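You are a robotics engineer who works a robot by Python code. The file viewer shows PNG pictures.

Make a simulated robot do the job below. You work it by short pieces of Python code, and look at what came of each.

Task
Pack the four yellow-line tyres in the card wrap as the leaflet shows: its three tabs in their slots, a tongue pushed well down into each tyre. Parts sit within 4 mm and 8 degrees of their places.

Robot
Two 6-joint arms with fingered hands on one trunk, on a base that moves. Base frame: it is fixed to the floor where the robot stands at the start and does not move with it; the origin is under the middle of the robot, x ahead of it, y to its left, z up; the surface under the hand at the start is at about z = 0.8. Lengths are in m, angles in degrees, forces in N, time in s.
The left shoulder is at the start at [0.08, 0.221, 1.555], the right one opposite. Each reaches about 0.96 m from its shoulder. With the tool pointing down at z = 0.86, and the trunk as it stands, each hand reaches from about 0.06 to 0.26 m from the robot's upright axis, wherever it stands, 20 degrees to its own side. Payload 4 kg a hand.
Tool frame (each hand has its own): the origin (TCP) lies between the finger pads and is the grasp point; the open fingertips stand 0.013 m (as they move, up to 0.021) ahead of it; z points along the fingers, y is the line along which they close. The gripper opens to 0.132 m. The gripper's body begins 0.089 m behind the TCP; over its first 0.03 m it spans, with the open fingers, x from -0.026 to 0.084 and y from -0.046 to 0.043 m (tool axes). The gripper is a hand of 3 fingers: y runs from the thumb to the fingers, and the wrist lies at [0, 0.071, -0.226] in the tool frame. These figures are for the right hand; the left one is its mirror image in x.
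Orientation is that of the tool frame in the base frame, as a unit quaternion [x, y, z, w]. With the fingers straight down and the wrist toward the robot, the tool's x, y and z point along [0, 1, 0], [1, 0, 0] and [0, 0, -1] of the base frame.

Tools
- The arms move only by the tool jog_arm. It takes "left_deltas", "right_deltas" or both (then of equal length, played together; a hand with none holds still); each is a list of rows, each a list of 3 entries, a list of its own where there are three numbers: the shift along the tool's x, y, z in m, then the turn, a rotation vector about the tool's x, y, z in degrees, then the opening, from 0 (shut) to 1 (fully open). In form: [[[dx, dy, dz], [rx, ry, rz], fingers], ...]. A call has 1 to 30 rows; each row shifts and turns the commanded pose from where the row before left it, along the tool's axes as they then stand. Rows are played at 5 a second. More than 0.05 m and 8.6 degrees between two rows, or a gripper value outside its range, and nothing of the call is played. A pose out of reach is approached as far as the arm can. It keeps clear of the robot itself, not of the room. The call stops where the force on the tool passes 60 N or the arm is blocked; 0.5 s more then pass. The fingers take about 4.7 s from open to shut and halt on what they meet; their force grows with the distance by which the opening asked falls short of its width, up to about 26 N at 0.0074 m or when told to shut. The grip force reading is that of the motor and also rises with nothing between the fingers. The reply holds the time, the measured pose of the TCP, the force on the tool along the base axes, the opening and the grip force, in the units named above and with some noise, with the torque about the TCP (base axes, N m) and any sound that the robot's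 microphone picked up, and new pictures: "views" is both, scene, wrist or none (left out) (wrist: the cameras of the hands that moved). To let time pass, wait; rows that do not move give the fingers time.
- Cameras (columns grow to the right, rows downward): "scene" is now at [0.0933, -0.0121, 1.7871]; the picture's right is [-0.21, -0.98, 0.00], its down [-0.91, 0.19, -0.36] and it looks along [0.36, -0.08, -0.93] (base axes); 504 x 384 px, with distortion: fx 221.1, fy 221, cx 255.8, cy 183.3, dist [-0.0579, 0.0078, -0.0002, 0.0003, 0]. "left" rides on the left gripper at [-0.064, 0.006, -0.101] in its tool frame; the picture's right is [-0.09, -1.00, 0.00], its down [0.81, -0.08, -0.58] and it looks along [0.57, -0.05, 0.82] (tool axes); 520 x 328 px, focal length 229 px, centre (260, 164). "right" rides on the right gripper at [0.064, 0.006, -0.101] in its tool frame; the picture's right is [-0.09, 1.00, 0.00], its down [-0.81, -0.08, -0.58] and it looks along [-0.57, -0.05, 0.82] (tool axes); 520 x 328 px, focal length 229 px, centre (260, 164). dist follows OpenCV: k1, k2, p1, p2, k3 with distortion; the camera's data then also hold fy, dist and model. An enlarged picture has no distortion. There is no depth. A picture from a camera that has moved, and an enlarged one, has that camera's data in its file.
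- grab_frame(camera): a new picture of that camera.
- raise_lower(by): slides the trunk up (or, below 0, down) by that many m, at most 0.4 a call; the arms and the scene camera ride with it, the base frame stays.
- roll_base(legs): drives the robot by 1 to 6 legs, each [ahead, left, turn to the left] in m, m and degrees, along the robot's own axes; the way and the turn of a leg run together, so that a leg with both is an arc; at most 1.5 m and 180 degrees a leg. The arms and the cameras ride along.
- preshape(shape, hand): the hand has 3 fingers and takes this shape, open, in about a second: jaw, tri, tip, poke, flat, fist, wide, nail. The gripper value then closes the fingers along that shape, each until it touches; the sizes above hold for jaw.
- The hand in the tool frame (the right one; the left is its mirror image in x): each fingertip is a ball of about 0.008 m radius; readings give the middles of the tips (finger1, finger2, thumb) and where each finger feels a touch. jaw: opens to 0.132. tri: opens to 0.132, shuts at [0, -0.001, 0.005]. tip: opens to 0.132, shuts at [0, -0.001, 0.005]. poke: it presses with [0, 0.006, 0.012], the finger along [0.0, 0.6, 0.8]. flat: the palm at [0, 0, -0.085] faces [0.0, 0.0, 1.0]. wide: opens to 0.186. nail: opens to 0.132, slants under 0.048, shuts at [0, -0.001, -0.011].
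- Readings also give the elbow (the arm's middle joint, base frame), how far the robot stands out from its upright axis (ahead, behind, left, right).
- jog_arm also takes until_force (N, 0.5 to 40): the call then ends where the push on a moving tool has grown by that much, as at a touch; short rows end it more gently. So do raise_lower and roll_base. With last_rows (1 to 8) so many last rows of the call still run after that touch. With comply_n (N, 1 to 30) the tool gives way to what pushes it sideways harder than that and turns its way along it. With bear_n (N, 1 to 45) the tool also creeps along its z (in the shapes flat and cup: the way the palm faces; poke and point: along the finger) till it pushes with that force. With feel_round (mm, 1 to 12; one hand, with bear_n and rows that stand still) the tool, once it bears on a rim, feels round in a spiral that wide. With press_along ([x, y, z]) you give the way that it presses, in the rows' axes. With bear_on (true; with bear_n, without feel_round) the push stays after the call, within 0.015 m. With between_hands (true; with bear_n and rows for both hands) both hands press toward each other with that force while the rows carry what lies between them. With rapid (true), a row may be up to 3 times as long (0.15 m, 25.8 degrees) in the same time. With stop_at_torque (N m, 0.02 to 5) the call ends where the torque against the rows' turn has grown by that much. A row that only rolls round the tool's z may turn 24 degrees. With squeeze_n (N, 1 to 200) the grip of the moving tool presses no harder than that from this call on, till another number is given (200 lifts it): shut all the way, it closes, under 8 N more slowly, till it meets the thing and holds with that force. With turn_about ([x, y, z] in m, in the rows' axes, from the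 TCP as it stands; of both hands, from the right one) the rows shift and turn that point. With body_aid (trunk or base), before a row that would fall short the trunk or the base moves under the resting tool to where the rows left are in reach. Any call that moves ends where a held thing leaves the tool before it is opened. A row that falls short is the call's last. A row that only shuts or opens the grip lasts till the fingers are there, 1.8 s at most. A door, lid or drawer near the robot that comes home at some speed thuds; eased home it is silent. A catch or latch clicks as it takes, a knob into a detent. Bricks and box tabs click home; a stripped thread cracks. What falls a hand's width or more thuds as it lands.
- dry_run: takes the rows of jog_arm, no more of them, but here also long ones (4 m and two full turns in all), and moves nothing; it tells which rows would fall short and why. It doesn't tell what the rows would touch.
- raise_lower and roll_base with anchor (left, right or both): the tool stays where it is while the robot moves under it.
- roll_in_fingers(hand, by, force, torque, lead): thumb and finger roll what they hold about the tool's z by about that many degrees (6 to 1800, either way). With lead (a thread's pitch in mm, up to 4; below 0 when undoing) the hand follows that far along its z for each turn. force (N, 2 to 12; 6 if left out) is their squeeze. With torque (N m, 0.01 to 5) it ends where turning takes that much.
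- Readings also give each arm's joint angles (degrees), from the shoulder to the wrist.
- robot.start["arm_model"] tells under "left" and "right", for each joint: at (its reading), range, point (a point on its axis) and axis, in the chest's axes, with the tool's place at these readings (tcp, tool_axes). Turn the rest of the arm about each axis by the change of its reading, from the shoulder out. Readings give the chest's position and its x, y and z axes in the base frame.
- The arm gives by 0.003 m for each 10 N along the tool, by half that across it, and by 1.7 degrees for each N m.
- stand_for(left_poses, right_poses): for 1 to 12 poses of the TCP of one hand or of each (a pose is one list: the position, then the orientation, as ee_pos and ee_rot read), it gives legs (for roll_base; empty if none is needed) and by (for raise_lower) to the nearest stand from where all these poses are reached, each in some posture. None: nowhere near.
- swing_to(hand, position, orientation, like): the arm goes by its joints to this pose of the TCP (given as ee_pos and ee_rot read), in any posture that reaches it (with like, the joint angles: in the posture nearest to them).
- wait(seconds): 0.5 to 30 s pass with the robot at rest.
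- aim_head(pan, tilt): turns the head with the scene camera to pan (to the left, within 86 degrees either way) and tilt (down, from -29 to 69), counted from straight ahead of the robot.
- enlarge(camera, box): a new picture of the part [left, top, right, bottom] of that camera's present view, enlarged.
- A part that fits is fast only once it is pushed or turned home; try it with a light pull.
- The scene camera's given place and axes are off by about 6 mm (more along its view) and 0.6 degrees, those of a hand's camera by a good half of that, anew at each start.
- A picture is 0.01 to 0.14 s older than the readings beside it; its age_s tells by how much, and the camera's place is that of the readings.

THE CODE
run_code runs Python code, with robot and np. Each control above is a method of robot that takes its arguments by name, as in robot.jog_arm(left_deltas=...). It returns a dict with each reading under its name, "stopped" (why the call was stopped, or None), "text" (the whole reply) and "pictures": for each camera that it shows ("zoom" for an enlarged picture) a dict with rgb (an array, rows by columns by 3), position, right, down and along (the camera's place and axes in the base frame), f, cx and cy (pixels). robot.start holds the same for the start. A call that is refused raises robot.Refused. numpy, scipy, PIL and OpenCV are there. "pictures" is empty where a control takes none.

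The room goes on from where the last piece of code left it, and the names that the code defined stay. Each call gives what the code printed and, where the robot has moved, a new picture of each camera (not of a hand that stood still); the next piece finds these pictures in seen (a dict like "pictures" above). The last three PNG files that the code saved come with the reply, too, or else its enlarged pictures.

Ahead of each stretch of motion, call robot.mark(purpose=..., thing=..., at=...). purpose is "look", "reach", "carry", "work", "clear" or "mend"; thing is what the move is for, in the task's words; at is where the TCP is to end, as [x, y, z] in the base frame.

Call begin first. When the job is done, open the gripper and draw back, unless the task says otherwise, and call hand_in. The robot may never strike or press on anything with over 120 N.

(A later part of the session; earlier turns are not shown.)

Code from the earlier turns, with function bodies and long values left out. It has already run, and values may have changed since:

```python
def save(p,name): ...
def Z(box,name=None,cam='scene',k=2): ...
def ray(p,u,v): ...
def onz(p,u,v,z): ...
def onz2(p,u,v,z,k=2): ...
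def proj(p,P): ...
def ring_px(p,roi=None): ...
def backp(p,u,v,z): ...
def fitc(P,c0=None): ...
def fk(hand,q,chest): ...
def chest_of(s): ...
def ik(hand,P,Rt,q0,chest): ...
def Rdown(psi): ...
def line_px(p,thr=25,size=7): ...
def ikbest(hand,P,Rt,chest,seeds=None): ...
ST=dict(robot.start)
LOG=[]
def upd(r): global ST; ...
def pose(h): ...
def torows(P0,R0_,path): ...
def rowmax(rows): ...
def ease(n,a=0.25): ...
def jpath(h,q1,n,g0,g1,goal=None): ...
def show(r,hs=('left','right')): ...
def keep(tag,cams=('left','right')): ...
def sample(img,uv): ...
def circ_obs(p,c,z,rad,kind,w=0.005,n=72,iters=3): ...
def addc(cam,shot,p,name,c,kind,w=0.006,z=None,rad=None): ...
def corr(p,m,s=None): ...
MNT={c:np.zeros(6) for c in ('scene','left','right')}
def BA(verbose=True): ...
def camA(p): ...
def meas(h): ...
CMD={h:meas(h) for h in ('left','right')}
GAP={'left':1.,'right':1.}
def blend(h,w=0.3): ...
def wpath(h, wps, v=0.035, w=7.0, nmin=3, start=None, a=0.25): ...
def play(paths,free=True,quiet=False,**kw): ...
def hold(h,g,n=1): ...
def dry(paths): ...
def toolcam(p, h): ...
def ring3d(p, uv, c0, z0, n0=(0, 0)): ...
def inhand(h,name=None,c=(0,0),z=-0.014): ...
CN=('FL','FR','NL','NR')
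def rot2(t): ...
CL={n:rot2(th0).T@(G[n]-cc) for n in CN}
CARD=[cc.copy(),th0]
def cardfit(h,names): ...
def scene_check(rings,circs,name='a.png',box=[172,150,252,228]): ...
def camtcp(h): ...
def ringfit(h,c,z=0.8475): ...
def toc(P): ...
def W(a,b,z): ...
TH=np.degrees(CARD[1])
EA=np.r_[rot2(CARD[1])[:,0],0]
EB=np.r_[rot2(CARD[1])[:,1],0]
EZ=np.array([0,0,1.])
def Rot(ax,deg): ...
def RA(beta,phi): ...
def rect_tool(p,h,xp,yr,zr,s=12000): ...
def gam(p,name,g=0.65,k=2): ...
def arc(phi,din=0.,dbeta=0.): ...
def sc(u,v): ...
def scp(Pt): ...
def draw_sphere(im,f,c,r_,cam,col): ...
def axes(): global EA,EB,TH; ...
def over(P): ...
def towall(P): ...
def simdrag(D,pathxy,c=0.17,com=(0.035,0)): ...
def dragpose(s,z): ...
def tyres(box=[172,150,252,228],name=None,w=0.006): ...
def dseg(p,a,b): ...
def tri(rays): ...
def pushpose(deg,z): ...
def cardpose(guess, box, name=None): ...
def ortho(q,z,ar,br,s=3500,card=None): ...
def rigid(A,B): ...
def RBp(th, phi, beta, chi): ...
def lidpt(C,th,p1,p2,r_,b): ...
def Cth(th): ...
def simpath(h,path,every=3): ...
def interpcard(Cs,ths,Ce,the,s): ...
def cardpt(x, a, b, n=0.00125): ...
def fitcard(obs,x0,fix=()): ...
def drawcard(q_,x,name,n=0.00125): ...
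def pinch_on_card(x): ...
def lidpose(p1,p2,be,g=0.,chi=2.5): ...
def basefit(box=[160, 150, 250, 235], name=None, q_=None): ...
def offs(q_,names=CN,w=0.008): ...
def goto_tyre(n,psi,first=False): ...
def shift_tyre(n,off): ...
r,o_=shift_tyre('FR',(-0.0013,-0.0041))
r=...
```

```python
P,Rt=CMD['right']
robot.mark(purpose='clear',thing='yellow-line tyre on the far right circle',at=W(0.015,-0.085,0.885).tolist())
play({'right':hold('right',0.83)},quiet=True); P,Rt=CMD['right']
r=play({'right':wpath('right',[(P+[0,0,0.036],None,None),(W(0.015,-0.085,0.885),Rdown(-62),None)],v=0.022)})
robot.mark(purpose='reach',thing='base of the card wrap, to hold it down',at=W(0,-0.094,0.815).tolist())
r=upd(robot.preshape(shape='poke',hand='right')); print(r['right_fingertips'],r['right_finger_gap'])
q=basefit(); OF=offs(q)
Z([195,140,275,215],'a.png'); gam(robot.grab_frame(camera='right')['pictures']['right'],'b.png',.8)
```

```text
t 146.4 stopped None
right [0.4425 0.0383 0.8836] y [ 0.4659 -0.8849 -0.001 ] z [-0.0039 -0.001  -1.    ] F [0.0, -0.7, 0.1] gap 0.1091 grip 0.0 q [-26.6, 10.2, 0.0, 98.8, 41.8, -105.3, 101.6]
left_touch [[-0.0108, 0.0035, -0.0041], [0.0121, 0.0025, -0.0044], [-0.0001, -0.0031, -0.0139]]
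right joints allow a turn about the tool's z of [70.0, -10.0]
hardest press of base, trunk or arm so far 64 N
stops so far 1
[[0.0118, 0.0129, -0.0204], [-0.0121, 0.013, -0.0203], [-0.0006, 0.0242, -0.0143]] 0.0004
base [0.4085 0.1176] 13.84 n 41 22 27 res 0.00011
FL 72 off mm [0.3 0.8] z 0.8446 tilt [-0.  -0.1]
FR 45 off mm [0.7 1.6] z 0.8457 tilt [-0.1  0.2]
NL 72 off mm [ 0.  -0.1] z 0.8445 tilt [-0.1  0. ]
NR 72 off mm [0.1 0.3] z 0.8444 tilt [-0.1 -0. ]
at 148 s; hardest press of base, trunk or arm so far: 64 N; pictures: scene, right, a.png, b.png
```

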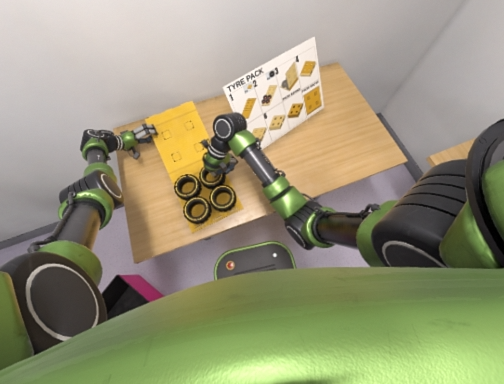

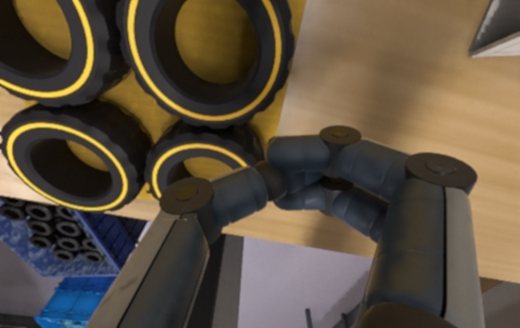

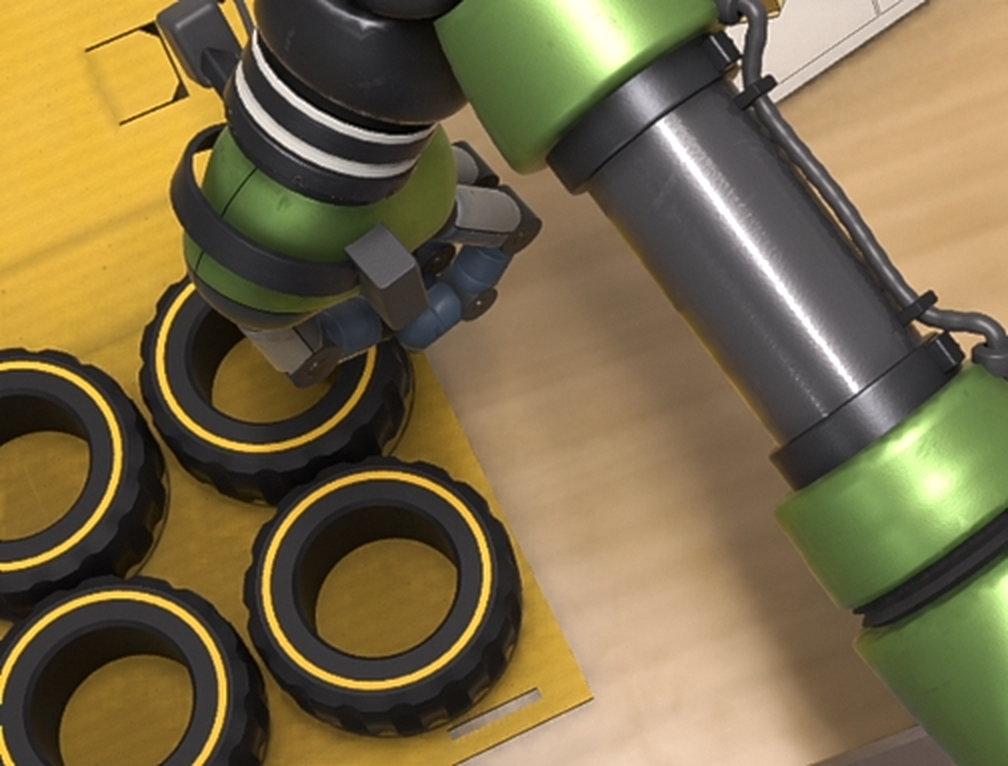

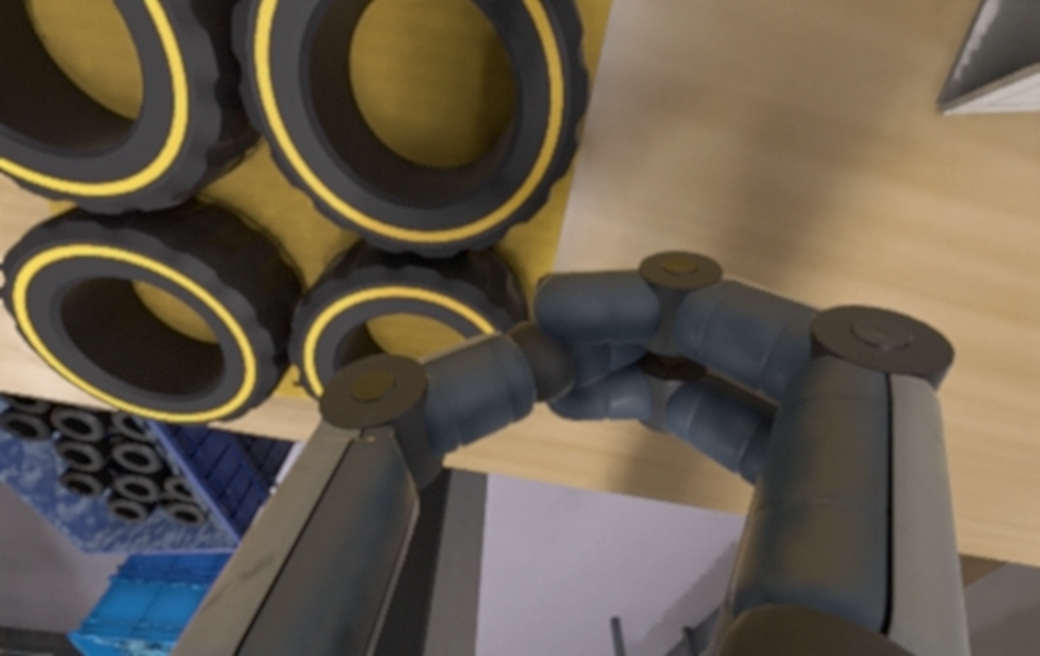

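```python
print(LOG[-1]['text'])
print(robot.dry_run(right_deltas=[[[0,0,0],[0,0,0],1.0]])['text'])
gam(Z([150,100,480,300],cam='right'),'b.png',.7); gam(Z([203,150,245,182]),'a.png',.7)
```

```text
time_s: 148.0
left_ee_pos: [0.7074, 0.273, 0.8597]
left_ee_rot: [0.79, 0.027, 0.198, 0.579]
left_contact_force: [-0.3, 0.1, -0.7]
left_ft_torque: [-0.08, -0.05, -0.04]
left_finger_gap: 0.0011
left_gripper_force: 7.1
left_shape: nail
left_fingertips: [[-0.0126, 0.0082, -0.0109], [0.0121, 0.0072, -0.0108], [0.0002, -0.0106, -0.0122]]
left_touch: [[-0.0108, 0.0037, -0.0036], [0.0122, 0.0025, -0.0041], [0.0, -0.0034, -0.0146]]
left_joint angles: [23.6, 40.8, 0.0, 28.8, -138.9, 64.8, 61.0]
left_elbow: [0.3313, 0.3297, 1.1381]
right_ee_pos: [0.4424, 0.0386, 0.8838]
right_ee_rot: [0.971, 0.24, -0.002, 0.001]
right_contact_force: [-0.3, 0.1, -0.2]
right_ft_torque: [-0.04, 0.02, 0.01]
right_finger_gap: 0.0004
right_gripper_force: 0.0
right_shape: poke
right_fingertips: [[0.0118, 0.0129, -0.0204], [-0.0121, 0.013, -0.0203], [-0.0006, 0.0242, -0.0143]]
right_joint angles: [-26.6, 10.2, 0.0, 98.8, 41.8, -105.3, 101.6]
right_elbow: [0.1746, -0.1749, 1.0379]
trunk travel left (down, up): [-0.65, 0.19]
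robot x, y, heading: [-0.0037, 0.0027, -0.0]
stands out: [0.723, 0.29, 0.521, 0.315]
chest position: [0.0044, 0.0015, 1.3987]
chest axes: [[1.0, -0.0019, -0.0029], [0.0019, 1.0, -0.0011], [0.0029, 0.0011, 1.0]]
head pan, tilt: [-12.0, 68.4]
hardest press of base, trunk or arm so far: 64 N
stops so far: 1
every row is in reach
right fingertips at the last pose, as now bent (base frame): [[0.46, 0.033, 0.906], [0.439, 0.021, 0.905], [0.454, 0.018, 0.899]]
at 148 s; hardest press of base, trunk or arm so far: 64 N; pictures: scene, b.png, a.png
```

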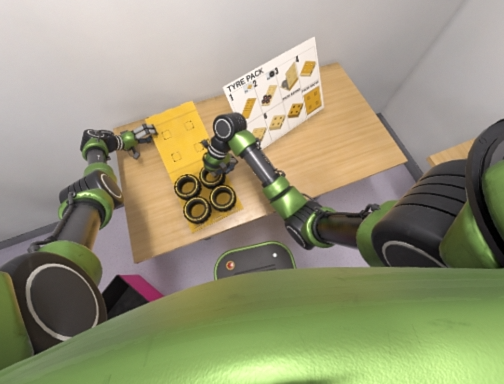

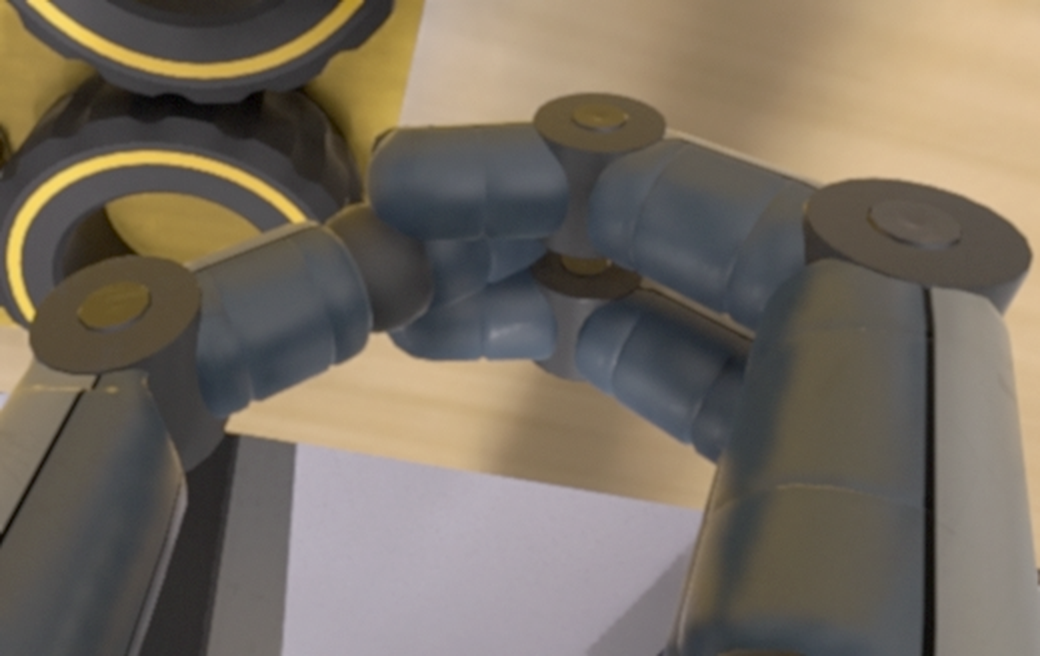

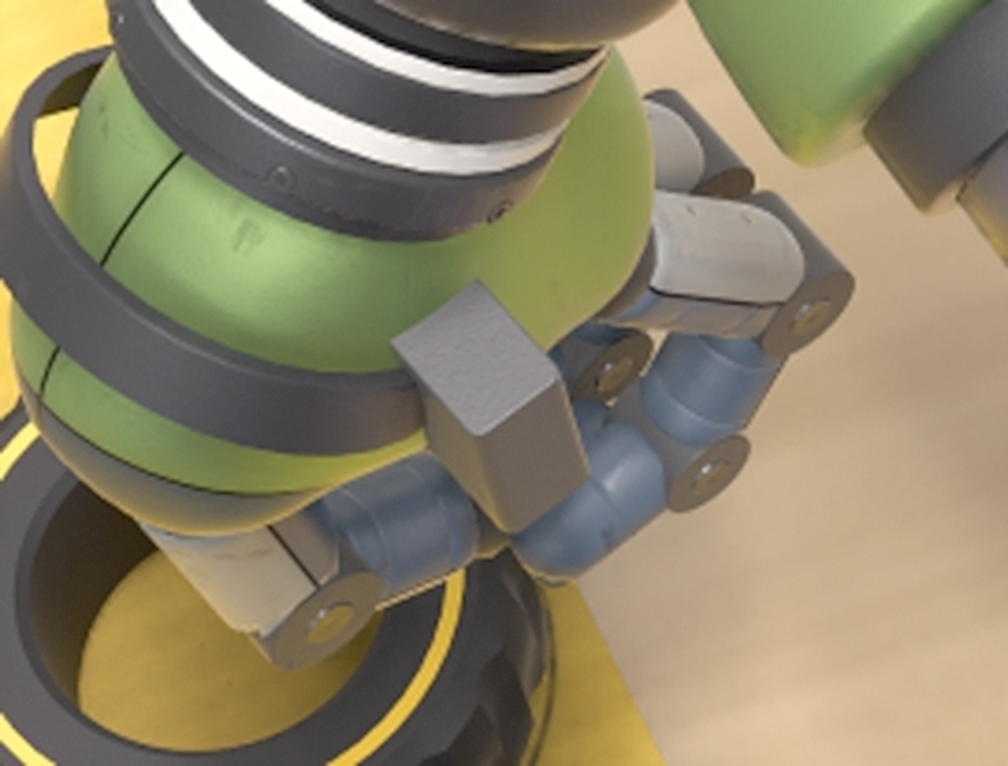

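```python
GAP['right']=1.
TIPP=np.array([0,0.001,0.005])
RHold=Rot(EA,22)@Rdown(-90+TH)
path=wpath('right',[(W(0,-0.098,0.868)-RHold@TIPP,RHold,1.)],v=0.02,w=6); _=simpath('right',path,10)
r=play({'right':path},squeeze_n=200); print(r['right_fingertips'])
gam(robot.grab_frame(camera='right')['pictures']['right'],'b.png',.8)
```

```text
0 [0.443 0.037 0.884] [ -26.   10.   99.   43. -105.  102.] 0.0 dq 2 wrist [ 0.473 -0.032  1.109] elbow [ 0.17  -0.177  1.036]
5 [0.432 0.021 0.873] [-14.   2.  99.  63. -95. 100.] 0.0 dq 1 wrist [ 0.464 -0.124  1.058] elbow [ 0.131 -0.207  1.026]
t 149.6 stopped None
right [0.4325 0.022  0.8726] y [ 0.222  -0.9008 -0.3732] z [-0.0855  0.3633 -0.9277] F [0.0, 1.2, -0.1] gap 0.0004 grip 0.1 q [-14.2, 2.3, 0.0, 99.4, 62.3, -95.0, 100.2]
left_touch [[-0.0109, 0.0032, -0.0042], [0.012, 0.0032, -0.0035], [-0.0003, -0.003, -0.0151]]
right joints allow a turn about the tool's z of [70.0, -30.0]
hardest press of base, trunk or arm so far 64 N
stops so far 1
[[0.0122, 0.0149, -0.024], [-0.0123, 0.0156, -0.0239], [-0.0004, 0.0251, -0.0165]]
at 150 s; hardest press of base, trunk or arm so far: 64 N; pictures: scene, right, b.png
```

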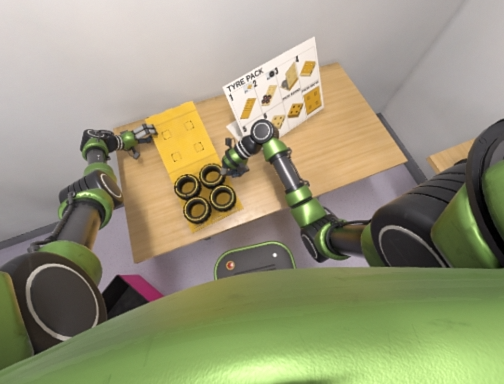

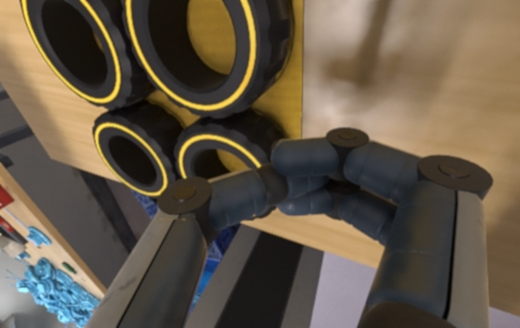

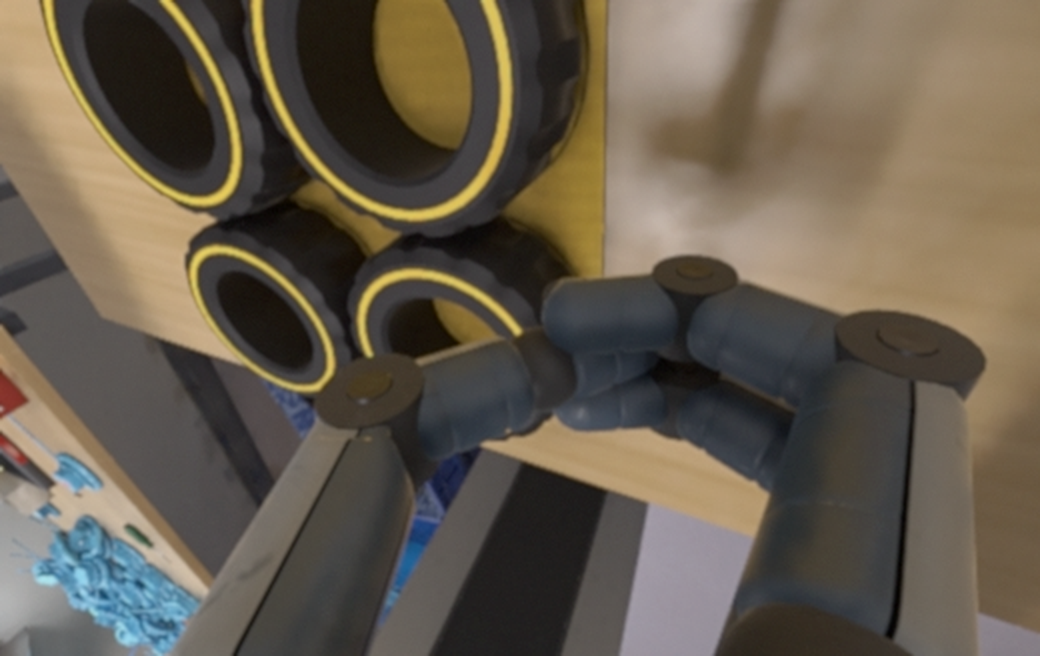

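```python
robot.mark(purpose='mend',thing='free the right thumb, caught between the fingers',at=CMD['right'][0].tolist())
r=upd(robot.preshape(shape='poke',hand='right')); print(r['time_s'],r['right_fingertips'],r['right_finger_gap'],r['stopped'])
gam(robot.grab_frame(camera='right')['pictures']['right'],'b.png',.8)
```

```text
150.5 [[0.0124, 0.0158, -0.0237], [-0.0123, 0.0156, -0.0239], [-0.0003, 0.0262, -0.0188]] 0.0004 None
at 150 s; hardest press of base, trunk or arm so far: 64 N; pictures: scene, b.png
```

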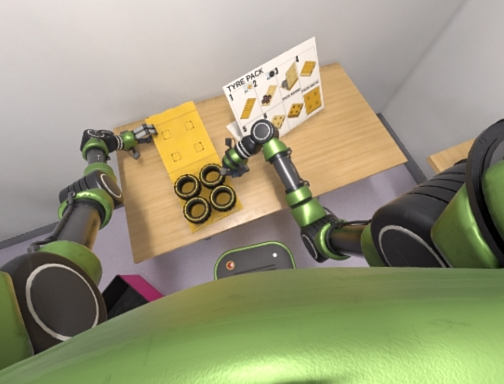

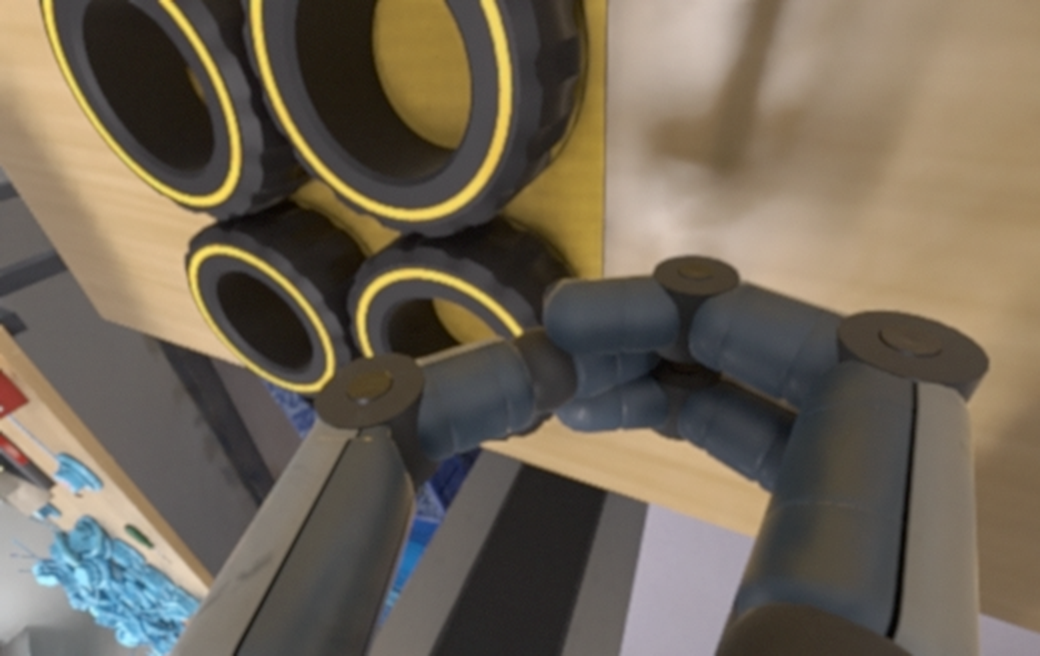

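```python
r=upd(robot.preshape(shape='jaw',hand='right')); print(r['time_s'],r['right_fingertips'],r['right_finger_gap']); GAP['right']=1.
def spheres(h,gap):
    sx=1 if h=='right' else -1; y=gap/2+0.008
    S_=[('f',(x,y,0.005),0.0085) for x in (-.012,.012)]+[('fd',(x,y+0.011,-0.014),0.009) for x in (-.012,.012)]+[('fp',(x,0.04+0.45*y,-0.042),0.011) for x in (-.012,.012)]
    S_+=[('t',(0,-y,0.004),0.0095),('td',(0,-(0.017+0.8*y),-0.018),0.01),('tp',(0,-(0.032+0.55*y),-0.045),0.012),('tm',(0,-(0.03+0.25*y),-0.075),0.012)]
    S_+=[('body',(0,0.012,-0.115),0.033),('body',(0,-0.014,-0.115),0.033),('body',(0,0.005,-0.145),0.04),('box',(-0.04*sx,0,-0.11),0.016),('cam',(0.068*sx,0.006,-0.107),0.018),('neck',(0,0.035,-0.183),0.04),('wrist',(0,0.071,-0.226),0.07)]
    return S_
def sweepangle(P,Rt,h,gap):
    out=[]
    for n,c,rad in spheres(h,gap):
        Pw=P+Rt@c; a,b=toc(Pw); db=max(0,abs(b)-0.1058)
        if db>=rad+0.004: continue
        re=np.sqrt((rad+0.004)**2-db**2); v=np.array([a-0.1028,Pw[2]-0.847]); d=np.linalg.norm(v)
        if d-re<0.257 and v[1]>-re: out.append((round(np.degrees(np.arctan2(v[1],v[0]))%360-np.degrees(np.arcsin(min(1,re/d)))),n))
    return sorted(out)[:3]
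def tyreclear(P,Rt,h,gap):
    out=[]
    for n,c,rad in spheres(h,gap):
        Pw=P+Rt@c; ab=toc(Pw)
        out.append((round(min(np.hypot(max(0,np.linalg.norm(ab-CL[t])-0.048),max(0,Pw[2]-0.8444)) for t in CN)-rad,4),n))
    return sorted(out)[:3],sorted((round((P+Rt@c)[2]-rad,3),n) for n,c,rad in spheres(h,gap))[:5]
ch=chest_of(ST)
for be,lean,yaw,gap in ((33,0,0,0.078),(35,0,-8,0.078),(35,10,0,0.085),(40,8,0,0.085),(42,0,0,0.1)):
    Rt=Rot(EZ,yaw)@Rot(-EB,lean)@Rot(EA,be)@Rdown(-90+TH); tip=np.array([0,gap/2+0.008,0.005]); P=W(0,-0.099,0.811+0.012*np.sin(np.radians(lean)))-Rt@tip
    q_,e_=ik('right',P,Rt,ST['right_joint angles'],ch); pp=fk('right',q_,ch)[2]
    print(be,lean,yaw,sweepangle(P,Rt,'right',gap),tyreclear(P,Rt,'right',gap),np.round(q_),pp[5],pp[3])
```

```text
151.4 [[0.0128, 0.0749, 0.0064], [-0.0126, 0.0776, 0.0051], [0.0006, -0.0758, 0.0036]] 0.132
33 0 0 [(107, 'cam'), (122, 'body'), (125, 'body')] ([(np.float64(0.0045), 'f'), (np.float64(0.0045), 'f'), (np.float64(0.0126), 't')], [(np.float64(0.803), 'f'), (np.float64(0.803), 'f'), (np.float64(0.812), 'fd'), (np.float64(0.812), 'fd'), (np.float64(0.832), 'fp')]) [-15.   3.   0.  87.  73. -90.  91.] [ 0.467  -0.1198  0.9915] [ 0.1355 -0.2049  1.0262]
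35 0 -8 [(123, 'body'), (134, 'tm'), (136, 'body')] ([(np.float64(0.0033), 'f'), (np.float64(0.0059), 'f'), (np.float64(0.0119), 't')], [(np.float64(0.803), 'f'), (np.float64(0.803), 'f'), (np.float64(0.811), 'fd'), (np.float64(0.811), 'fd'), (np.float64(0.83), 'fp')]) [-14.  -0.   0.  90.  75. -82.  92.] [ 0.4477 -0.1294  0.9863] [ 0.1154 -0.2105  1.0235]
35 10 0 [(118, 'cam'), (129, 'body'), (134, 'body')] ([(np.float64(0.0046), 'f'), (np.float64(0.0047), 'f'), (np.float64(0.0177), 't')], [(np.float64(0.802), 'f'), (np.float64(0.807), 'f'), (np.float64(0.811), 'fd'), (np.float64(0.815), 'fd'), (np.float64(0.831), 'fp')]) [-14.  -2.   0.  92.  75. -87.  81.] [ 0.4379 -0.1304  0.9877] [ 0.1057 -0.2128  1.0227]
40 8 0 [(130, 'body'), (138, 'tm'), (141, 'tp')] ([(np.float64(0.0046), 'f'), (np.float64(0.0046), 'f'), (np.float64(0.0206), 'fd')], [(np.float64(0.803), 'f'), (np.float64(0.806), 'f'), (np.float64(0.809), 'fd'), (np.float64(0.813), 'fd'), (np.float64(0.828), 'fp')]) [-12.  -0.   0.  88.  80. -90.  80.] [ 0.4493 -0.1429  0.9748] [ 0.1157 -0.2118  1.0235]
42 0 0 [(123, 'body'), (132, 'tm'), (134, 'tp')] ([(np.float64(0.0045), 'f'), (np.float64(0.0045), 'f'), (np.float64(0.0212), 'fd')], [(np.float64(0.803), 'f'), (np.float64(0.803), 'f'), (np.float64(0.809), 'fd'), (np.float64(0.809), 'fd'), (np.float64(0.83), 'fp')]) [-12.   4.   0.  84.  82. -92.  87.] [ 0.4714 -0.1375  0.9739] [ 0.1386 -0.207   1.0266]
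at 151 s; hardest press of base, trunk or arm so far: 64 N; pictures: scene, right
```

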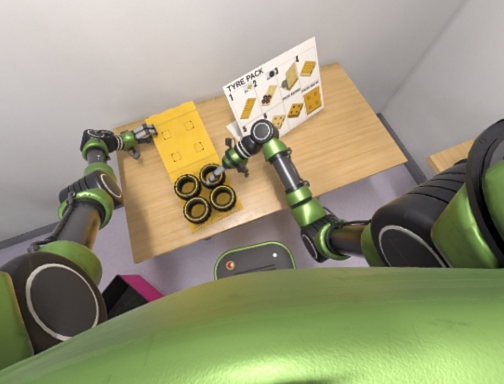

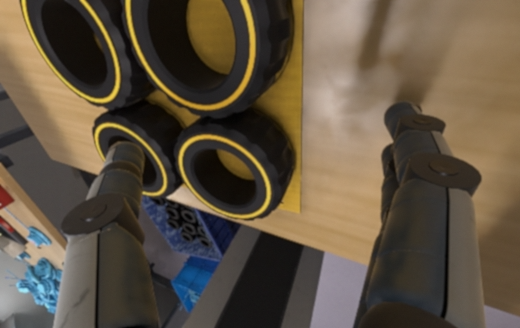

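```python
gapH=0.082; gH=gapH/0.132
RHold=Rot(EZ,-5)@Rot(-EB,6)@Rot(EA,34)@Rdown(-90+TH); tipH=np.array([0,gapH/2+0.0085,0.005])
PH=W(0,-0.100,0.8125)-RHold@tipH; print(sweepangle(PH,RHold,'right',gapH))
robot.mark(purpose='reach',thing='base of the card wrap, to hold it down',at=PH.tolist())
path=wpath('right',[(PH+[0,0,0.012]-EB*0.004,RHold,gH)],v=0.005,w=2.5); _=simpath('right',path,10)
r=play({'right':path}); print(r['right_fingertips'])
P2,R2=meas('right')
for t in r['right_fingertips']: print(toc(P2+R2@t),(P2+R2@t)[2])
P2,R2=camtcp('right')
for n in ('NR','FR'):
    o=ringfit('right',W(*CL[n],0),0.8444); print(n,None if o is None else (toc(o[1][0])-CL[n],o[1][0][2],o[2]))
for t in r['right_fingertips'][:2]: print(toc(P2+R2@t),(P2+R2@t)[2])
```

```text
[(126, 'body'), (131, 'body'), (135, 'body')]
0 [0.432 0.022 0.872] [-14.   2.  99.  63. -95. 100.] 0.0 dq 1 wrist [ 0.463 -0.124  1.056] elbow [ 0.131 -0.207  1.025]
9 [0.424 0.054 0.856] [-14.  -2.  96.  74. -84.  89.] 0.0 dq 0 wrist [ 0.434 -0.13   1.004] elbow [ 0.101 -0.214  1.022]
t 154.0 stopped None
right [0.4247 0.0551 0.8561] y [ 0.1839 -0.8105 -0.5562] z [ 0.0013  0.566  -0.8244] F [-0.5, 0.0, 0.2] gap 0.0808 grip 0.1 q [-14.4, -2.5, 0.0, 96.0, 73.5, -83.8, 88.9]
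left_touch [[-0.0112, 0.0028, -0.0035], [0.0127, 0.0038, -0.0044], [-0.0003, -0.0031, -0.0139]]
right joints allow a turn about the tool's z of [70.0, -50.0]
hardest press of base, trunk or arm so far 64 N
stops so far 1
[[0.0119, 0.048, 0.005], [-0.0117, 0.0484, 0.0056], [0.0002, -0.0482, 0.0043]]
[ 0.0118 -0.1037] 0.8261653091372128
[-0.0115 -0.1016] 0.8229603260060221
[ 0.0017 -0.023 ] 0.8789158747128035
NR (array([ 0.0001, -0.0009]), np.float64(0.8440948490934775), 67)
FR (array([0.0005, 0.0008]), np.float64(0.8436987500910438), 45)
[ 0.0112 -0.1046] 0.825797890591353
[-0.0121 -0.1025] 0.8225872818195951
at 154 s; hardest press of base, trunk or arm so far: 64 N; pictures: scene, right
```

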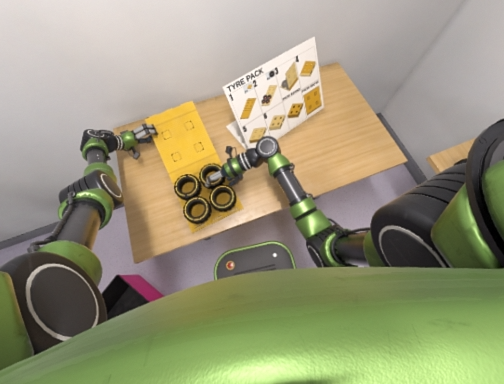

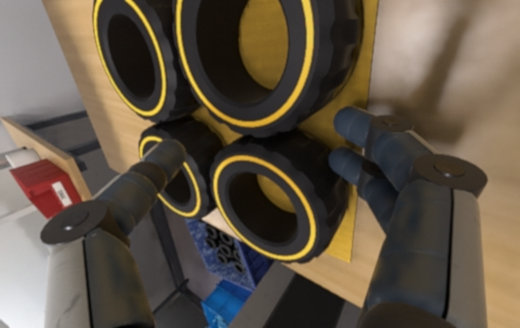

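```python
P,Rt=CMD['right']; dnR=(Rt.T@[0,0,-1]).tolist()
r=play({'right':wpath('right',[(P+EB*0.002+EA*0.0008+[0,0,-0.0108],None,None)],v=0.006)},quiet=True)
robot.mark(purpose='work',thing='hold down the base of the card wrap',at=CMD['right'][0].tolist())
r=play({'right':hold('right',gH,4)},bear_n=8,bear_on=True,press_along=dnR); print(r['right_fingertips'])
P2,R2=meas('right')
for t in r.get('right_touch',[]):
    if t is not None: print('touch',toc(P2+R2@t),(P2+R2@t)[2])
key=np.array([(10,16,74),(28,44,81),(58,78,86),(80,102,90)]); 
path=[lidpose(np.interp(p,key[:,1],key[:,0]),p,np.interp(p,key[:,1],key[:,2])) for p in 16+(102-16)*ease(22,0.2)]; path+=[path[-1]]*2
_=simpath('left',path,4)
ok=any(t is not None and toc(P2+R2@t)[1]>-0.1055 for t in r.get('right_touch',[]))
if ok and r['stopped'] is None:
    robot.mark(purpose='work',thing="fold the card wrap's wall and lid up",at=path[-1][0].tolist())
    r=play({'left':path}); print(r['left_ft_torque'])
    pq2=Z([135,110,265,235],'a.png')
```

```text
t 156.4 stopped None
right [0.4256 0.0542 0.8438] y [ 0.1838 -0.8165 -0.5474] z [ 0.0023  0.5572 -0.8304] F [-0.3, -2.1, 7.5] gap 0.0805 grip 0.0 q [-14.6, -2.1, 0.0, 93.5, 73.2, -83.1, 87.1]
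left_mean force [0.64, 0.87, -0.52]
left_touch [[-0.0095, 0.0036, -0.0036], [0.0126, 0.0027, -0.0043], [-0.0006, -0.0031, -0.0143]]
right_mean force [-0.32, -1.56, 5.03]
right_still pressing with 8
right_touch [None, [-0.0156, 0.0481, 0.0146], None]
right joints allow a turn about the tool's z of [70.0, -60.0]
hardest press of base, trunk or arm so far 64 N
stops so far 1
[[0.0119, 0.048, 0.005], [-0.0116, 0.0466, 0.0049], [-0.0008, -0.0496, 0.0043]]
touch [-0.013  -0.0964] 0.8030992871444863
0 [0.707 0.272 0.86 ] [  24.   41.   29. -139.   65.   61.] 0.0 dq 1 wrist [0.613 0.454 0.986] elbow [0.33  0.331 1.14 ]
4 [0.69  0.268 0.907] [  25.   28.   56. -133.   69.   59.] 0.0 dq 7 wrist [0.573 0.451 1.009] elbow [0.268 0.31  1.085]
8 [0.646 0.257 0.967] [  27.   16.   77. -122.   67.   48.] 0.0 dq 5 wrist [0.51  0.444 1.031] elbow [0.205 0.287 1.049]
12 [0.584 0.242 1.01 ] [  30.    6.   92. -109.   65.   32.] 0.0 dq 5 wrist [0.442 0.433 1.039] elbow [0.145 0.26  1.03 ]
16 [0.512 0.224 1.03 ] [ 34.  -4. 101. -92.  68.  10.] 0.0 dq 6 wrist [0.378 0.421 1.027] elbow [0.092 0.23  1.022]
20 [0.461 0.211 1.029] [ 37.  -9. 103. -82.  73.  -6.] 0.0 dq 2 wrist [0.338 0.415 1.01 ] elbow [0.062 0.209 1.022]
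23 [0.459 0.211 1.029] [ 37.  -9. 103. -81.  73.  -6.] 0.0 dq 0 wrist [0.336 0.414 1.009] elbow [0.061 0.208 1.022]
t 161.9 stopped None
left [0.4573 0.2104 1.0291] y [-0.9524 -0.2273 -0.2032] z [ 0.2232 -0.9738  0.0435] F [1.0, -0.6, 0.8] gap 0.0 grip 6.5 q [36.9, -9.2, 0.0, 102.8, -81.2, 73.7, -6.5]
left_mean force [0.55, -1.18, 0.6]
left_touch [[-0.0112, 0.0023, -0.011], [0.0106, 0.0012, -0.0103], [-0.0008, -0.0019, -0.012]]
right_mean force [-1.13, 2.85, 9.25]
right_still pressing with 8
right_touch [None, [-0.0159, 0.0514, 0.0146], None]
left joints allow a turn about the tool's z of [90.0, -100.0]
hardest press of base, trunk or arm so far 64 N
stops so far 1
[0.01, 0.03, 0.03]
at 162 s; hardest press of base, trunk or arm so far: 64 N; pictures: scene, right, left, a.png
```

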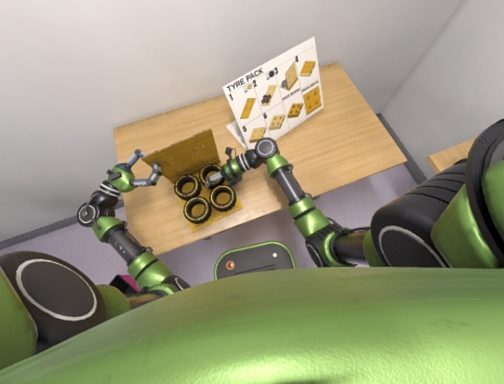

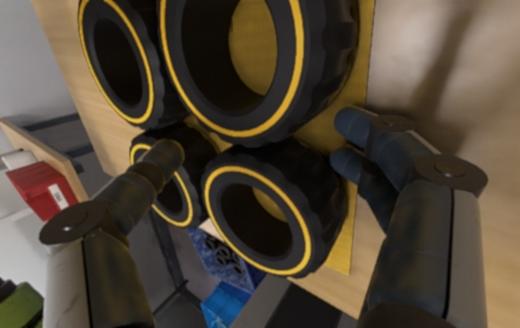

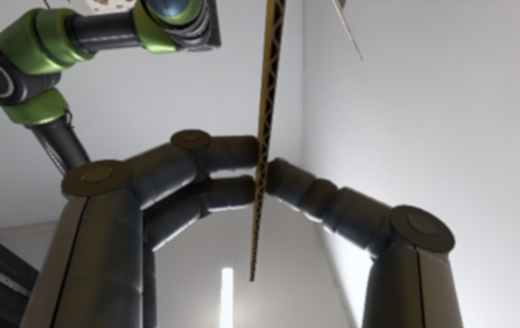

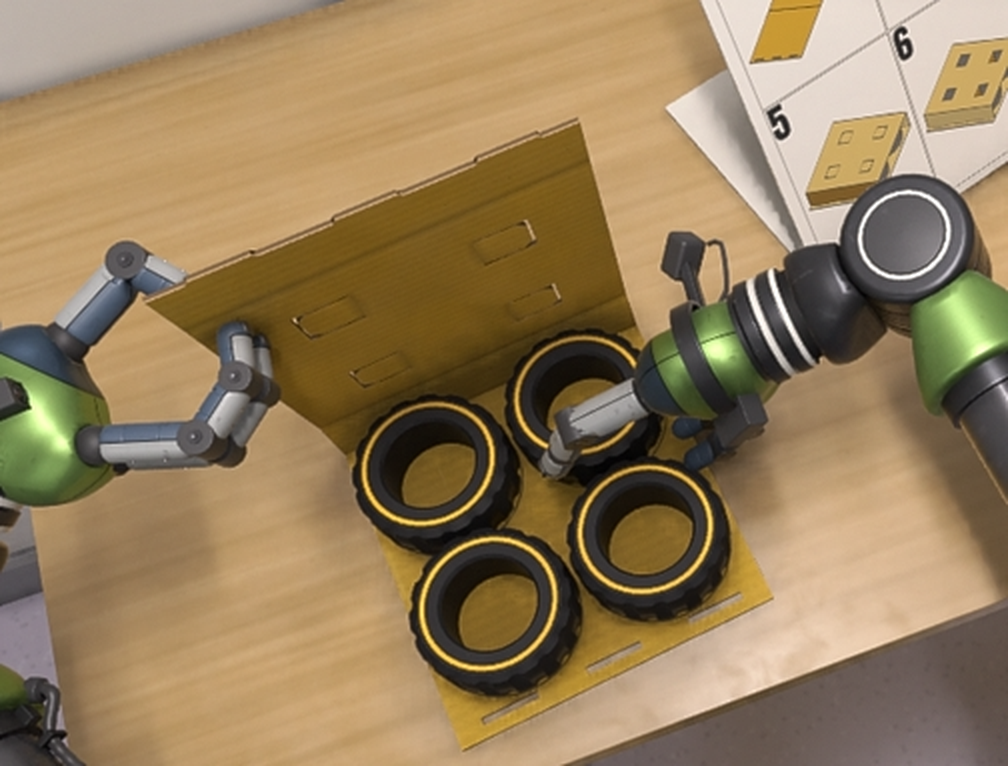

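```python
q=basefit(); OF=offs(q)
q2=corr(pq2,MNT['scene'])
obs=[(q2,(146,298),(0.402,.1058)),(q2,(579,121),(0.402,-.1058)),(q2,(316,430),(0.1484,.1058)),(q2,(626,295),(0.1484,-.1058)),(q2,(292,319),(0.3218,.0654)),(q2,(527,220),(0.3218,-.0654)),(q2,(305,338),(0.2877,.0654)),(q2,(536,240),(0.2877,-.0654)),(q2,(351,373),(0.2199,.0654)),(q2,(555,284),(0.2199,-.0654)),(q2,(361,388),(0.1859,.0654)),(q2,(562,301),(0.1859,-.0654))]
X=fitcard(obs,[*CARD[0],TH,0,80,102,102],fix=(0,1,2,3)); drawcard(q2,X,'a.png'); print('pinch',pinch_on_card(X))
for p1,p2,be in ((90,118,94),(90,135,100),(90,145,104),(90,152,106),(90,158,108)):
    _=simpath('left',[lidpose(p1,p2,be)])
```

```text
base [0.4078 0.1174] 14.29 n 41 22 18 res 7e-05
FL 72 off mm [0.2 0.7] z 0.8442 tilt [-0.   0.1]
FR 54 off mm [0.6 1.6] z 0.8441 tilt [-0.1  0.1]
NL 72 off mm [ 0.  -0.1] z 0.8441 tilt [-0.1  0.1]
NR 72 off mm [0.1 0.3] z 0.8441 tilt [-0.1  0. ]
fit [  0.4078   0.1174  14.2911   0.      88.7979 100.2985 100.3467] max res mm 3.21
pinch [ 0.3322  0.0891 -0.002 ]
0 [0.402 0.197 1.011] [ 41. -14. 102. -72.  85. -25.] 0.0 dq 19 wrist [0.297 0.408 0.978] elbow [0.038 0.187 1.024]
0 [0.359 0.186 0.977] [ 43. -15.  98. -68. 100. -43.] 0.0 dq 37 wrist [0.281 0.409 0.95 ] elbow [0.034 0.181 1.025]
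0 [0.338 0.181 0.951] [ 44. -15.  96. -69. 108. -54.] 0.0 dq 48 wrist [0.274 0.409 0.935] elbow [0.034 0.18  1.025]
0 [0.327 0.178 0.931] [ 44. -15.  94. -71. 113. -63.] 0.0 dq 56 wrist [0.269 0.408 0.923] elbow [0.034 0.179 1.025]
0 [0.319 0.176 0.913] [ 45. -16.  93. -73. 115. -70.] 6.5 dq 63 wrist [0.264 0.403 0.916] elbow [0.031 0.175 1.026]
at 162 s; hardest press of base, trunk or arm so far: 64 N; pictures: a.png
```

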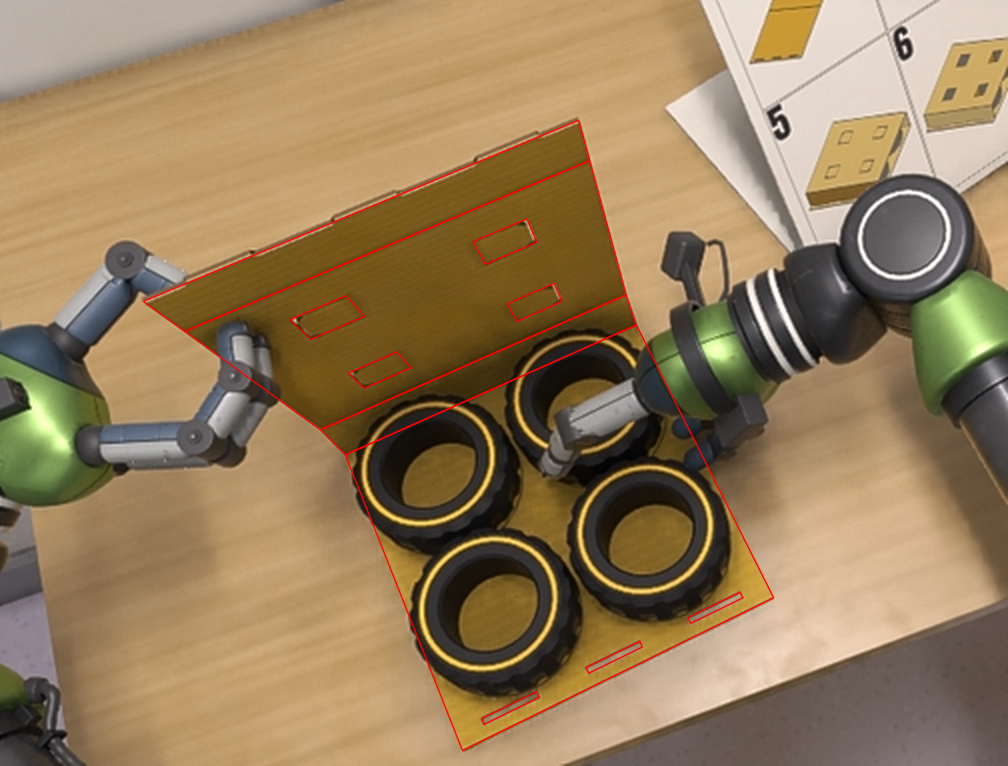

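```python
RP=0.1835; BP=0.0893
path=[lidpose(87,p,90+(p-101)*0.26) for p in 101.5+(118-101.5)*ease(6,0.25)]; path+=[path[-1]]*3
dry({'left':path+[lidpose(88,135,100),lidpose(88,148,104)]})
robot.mark(purpose='work',thing="fold the card wrap's lid over the tyres",at=path[-1][0].tolist())
r=play({'left':path}); print(r['left_ft_torque'])
pq2=Z([135,110,265,235],'a.png'); q=basefit(); OF=offs(q)
```

```text
left 11 rows, max (np.float64(0.05610350230980331), np.float64(18.115835379428304))
every row is in reach
left fingertips at the last pose, as now bent (base frame): [[0.341, 0.194, 0.929], [0.321, 0.19, 0.942], [0.34, 0.192, 0.95]]
t 163.8 stopped None
left [0.4037 0.1971 1.0098] y [-0.8674 -0.1429 -0.4766] z [ 0.1625 -0.9867  0.0001] F [-0.6, -1.8, 5.2] gap 0.0 grip 7.2 q [40.1, -12.9, 0.0, 101.3, -72.0, 85.0, -25.8]
left_mean force [-1.32, -1.76, 5.77]
left_touch [[-0.0114, 0.0003, -0.0118], [0.0112, 0.0007, -0.0123], [-0.0001, -0.0013, -0.0117]]
right_mean force [-0.52, 3.04, 8.79]
right_still pressing with 8
right_touch [None, [-0.0155, 0.0534, 0.0138], None]
left joints allow a turn about the tool's z of [60.0, -110.0]
hardest press of base, trunk or arm so far 64 N
stops so far 1
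[0.06, 0.04, 0.02]
base [0.408  0.1171] 14.32 n 41 23 18 res 6e-05
FL 68 off mm [-3.9  0.5] z 0.8441 tilt [-0.  0.]
FR 46 off mm [-3.3  1.6] z 0.8441 tilt [-0.1  0. ]
NL 72 off mm [-1.9 -0.3] z 0.8443 tilt [-0.   0.1]
NR 72 off mm [-0.1  0.3] z 0.8438 tilt [-0.1  0.1]
at 164 s; hardest press of base, trunk or arm so far: 64 N; pictures: scene, left, a.png
```

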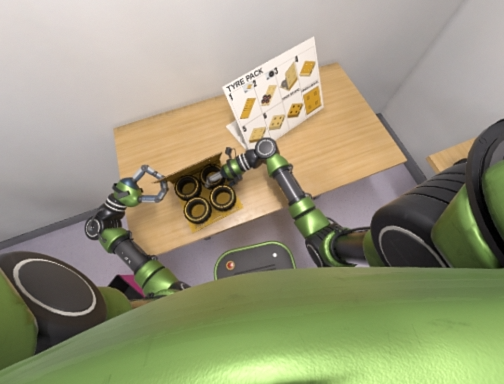

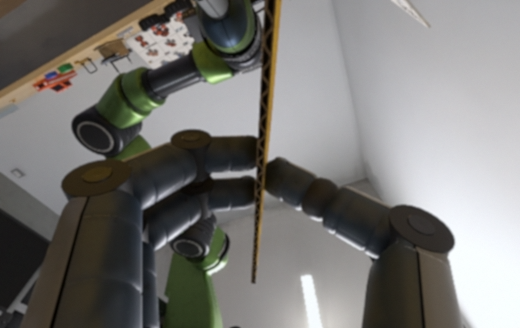

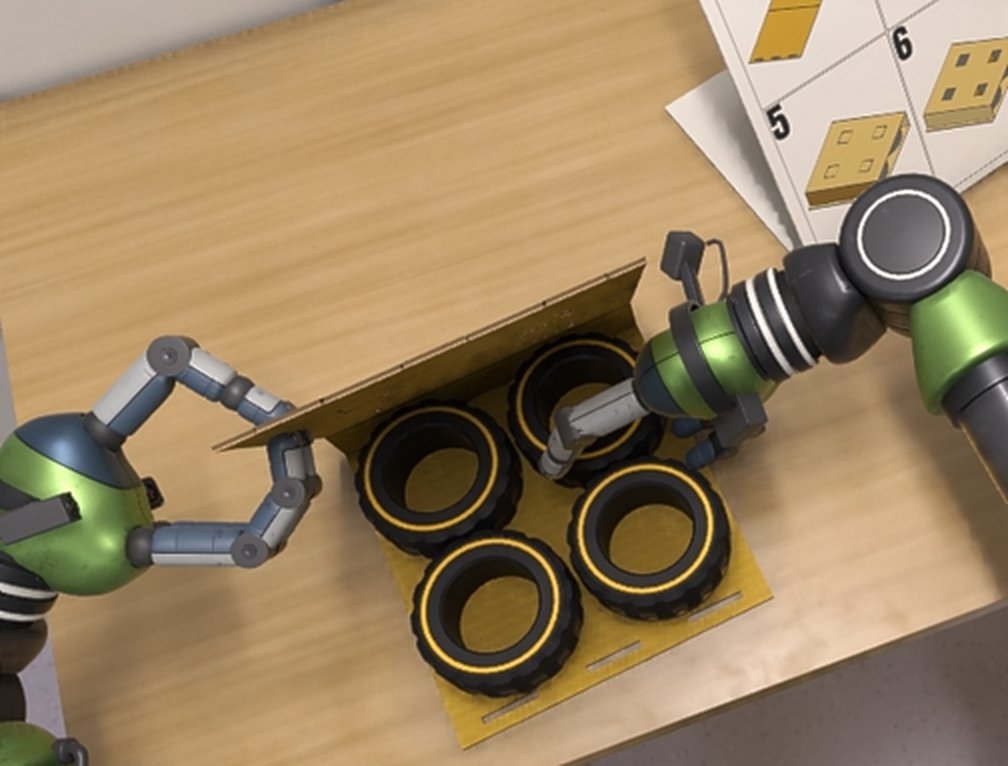

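```python
q2=corr(pq2,MNT['scene']); pz=Z([158,150,232,200],'b.png'); 
obs=[(q2,(213,449),(0.402,.1058)),(q2,(644,260),(0.402,-.1058)),(q2,(325,437),(0.1484,.1058)),(q2,(630,304),(0.1484,-.1058))]
X=fitcard(obs,[*CARD[0],TH,0,100,115,115],fix=(0,1,2,3)); print('pinch',pinch_on_card(X))
pl_=Z([200,215,310,300],'c.png',cam='left')
drawcard(corr(pz,MNT['scene']),X,'a.png')
```

```text
fit [  0.408    0.1171  14.3187   0.      97.8652 112.0131 132.662 ] max res mm 1.03
pinch [0.3286 0.0897 0.0112]
at 164 s; hardest press of base, trunk or arm so far: 64 N; pictures: b.png, c.png, a.png
```

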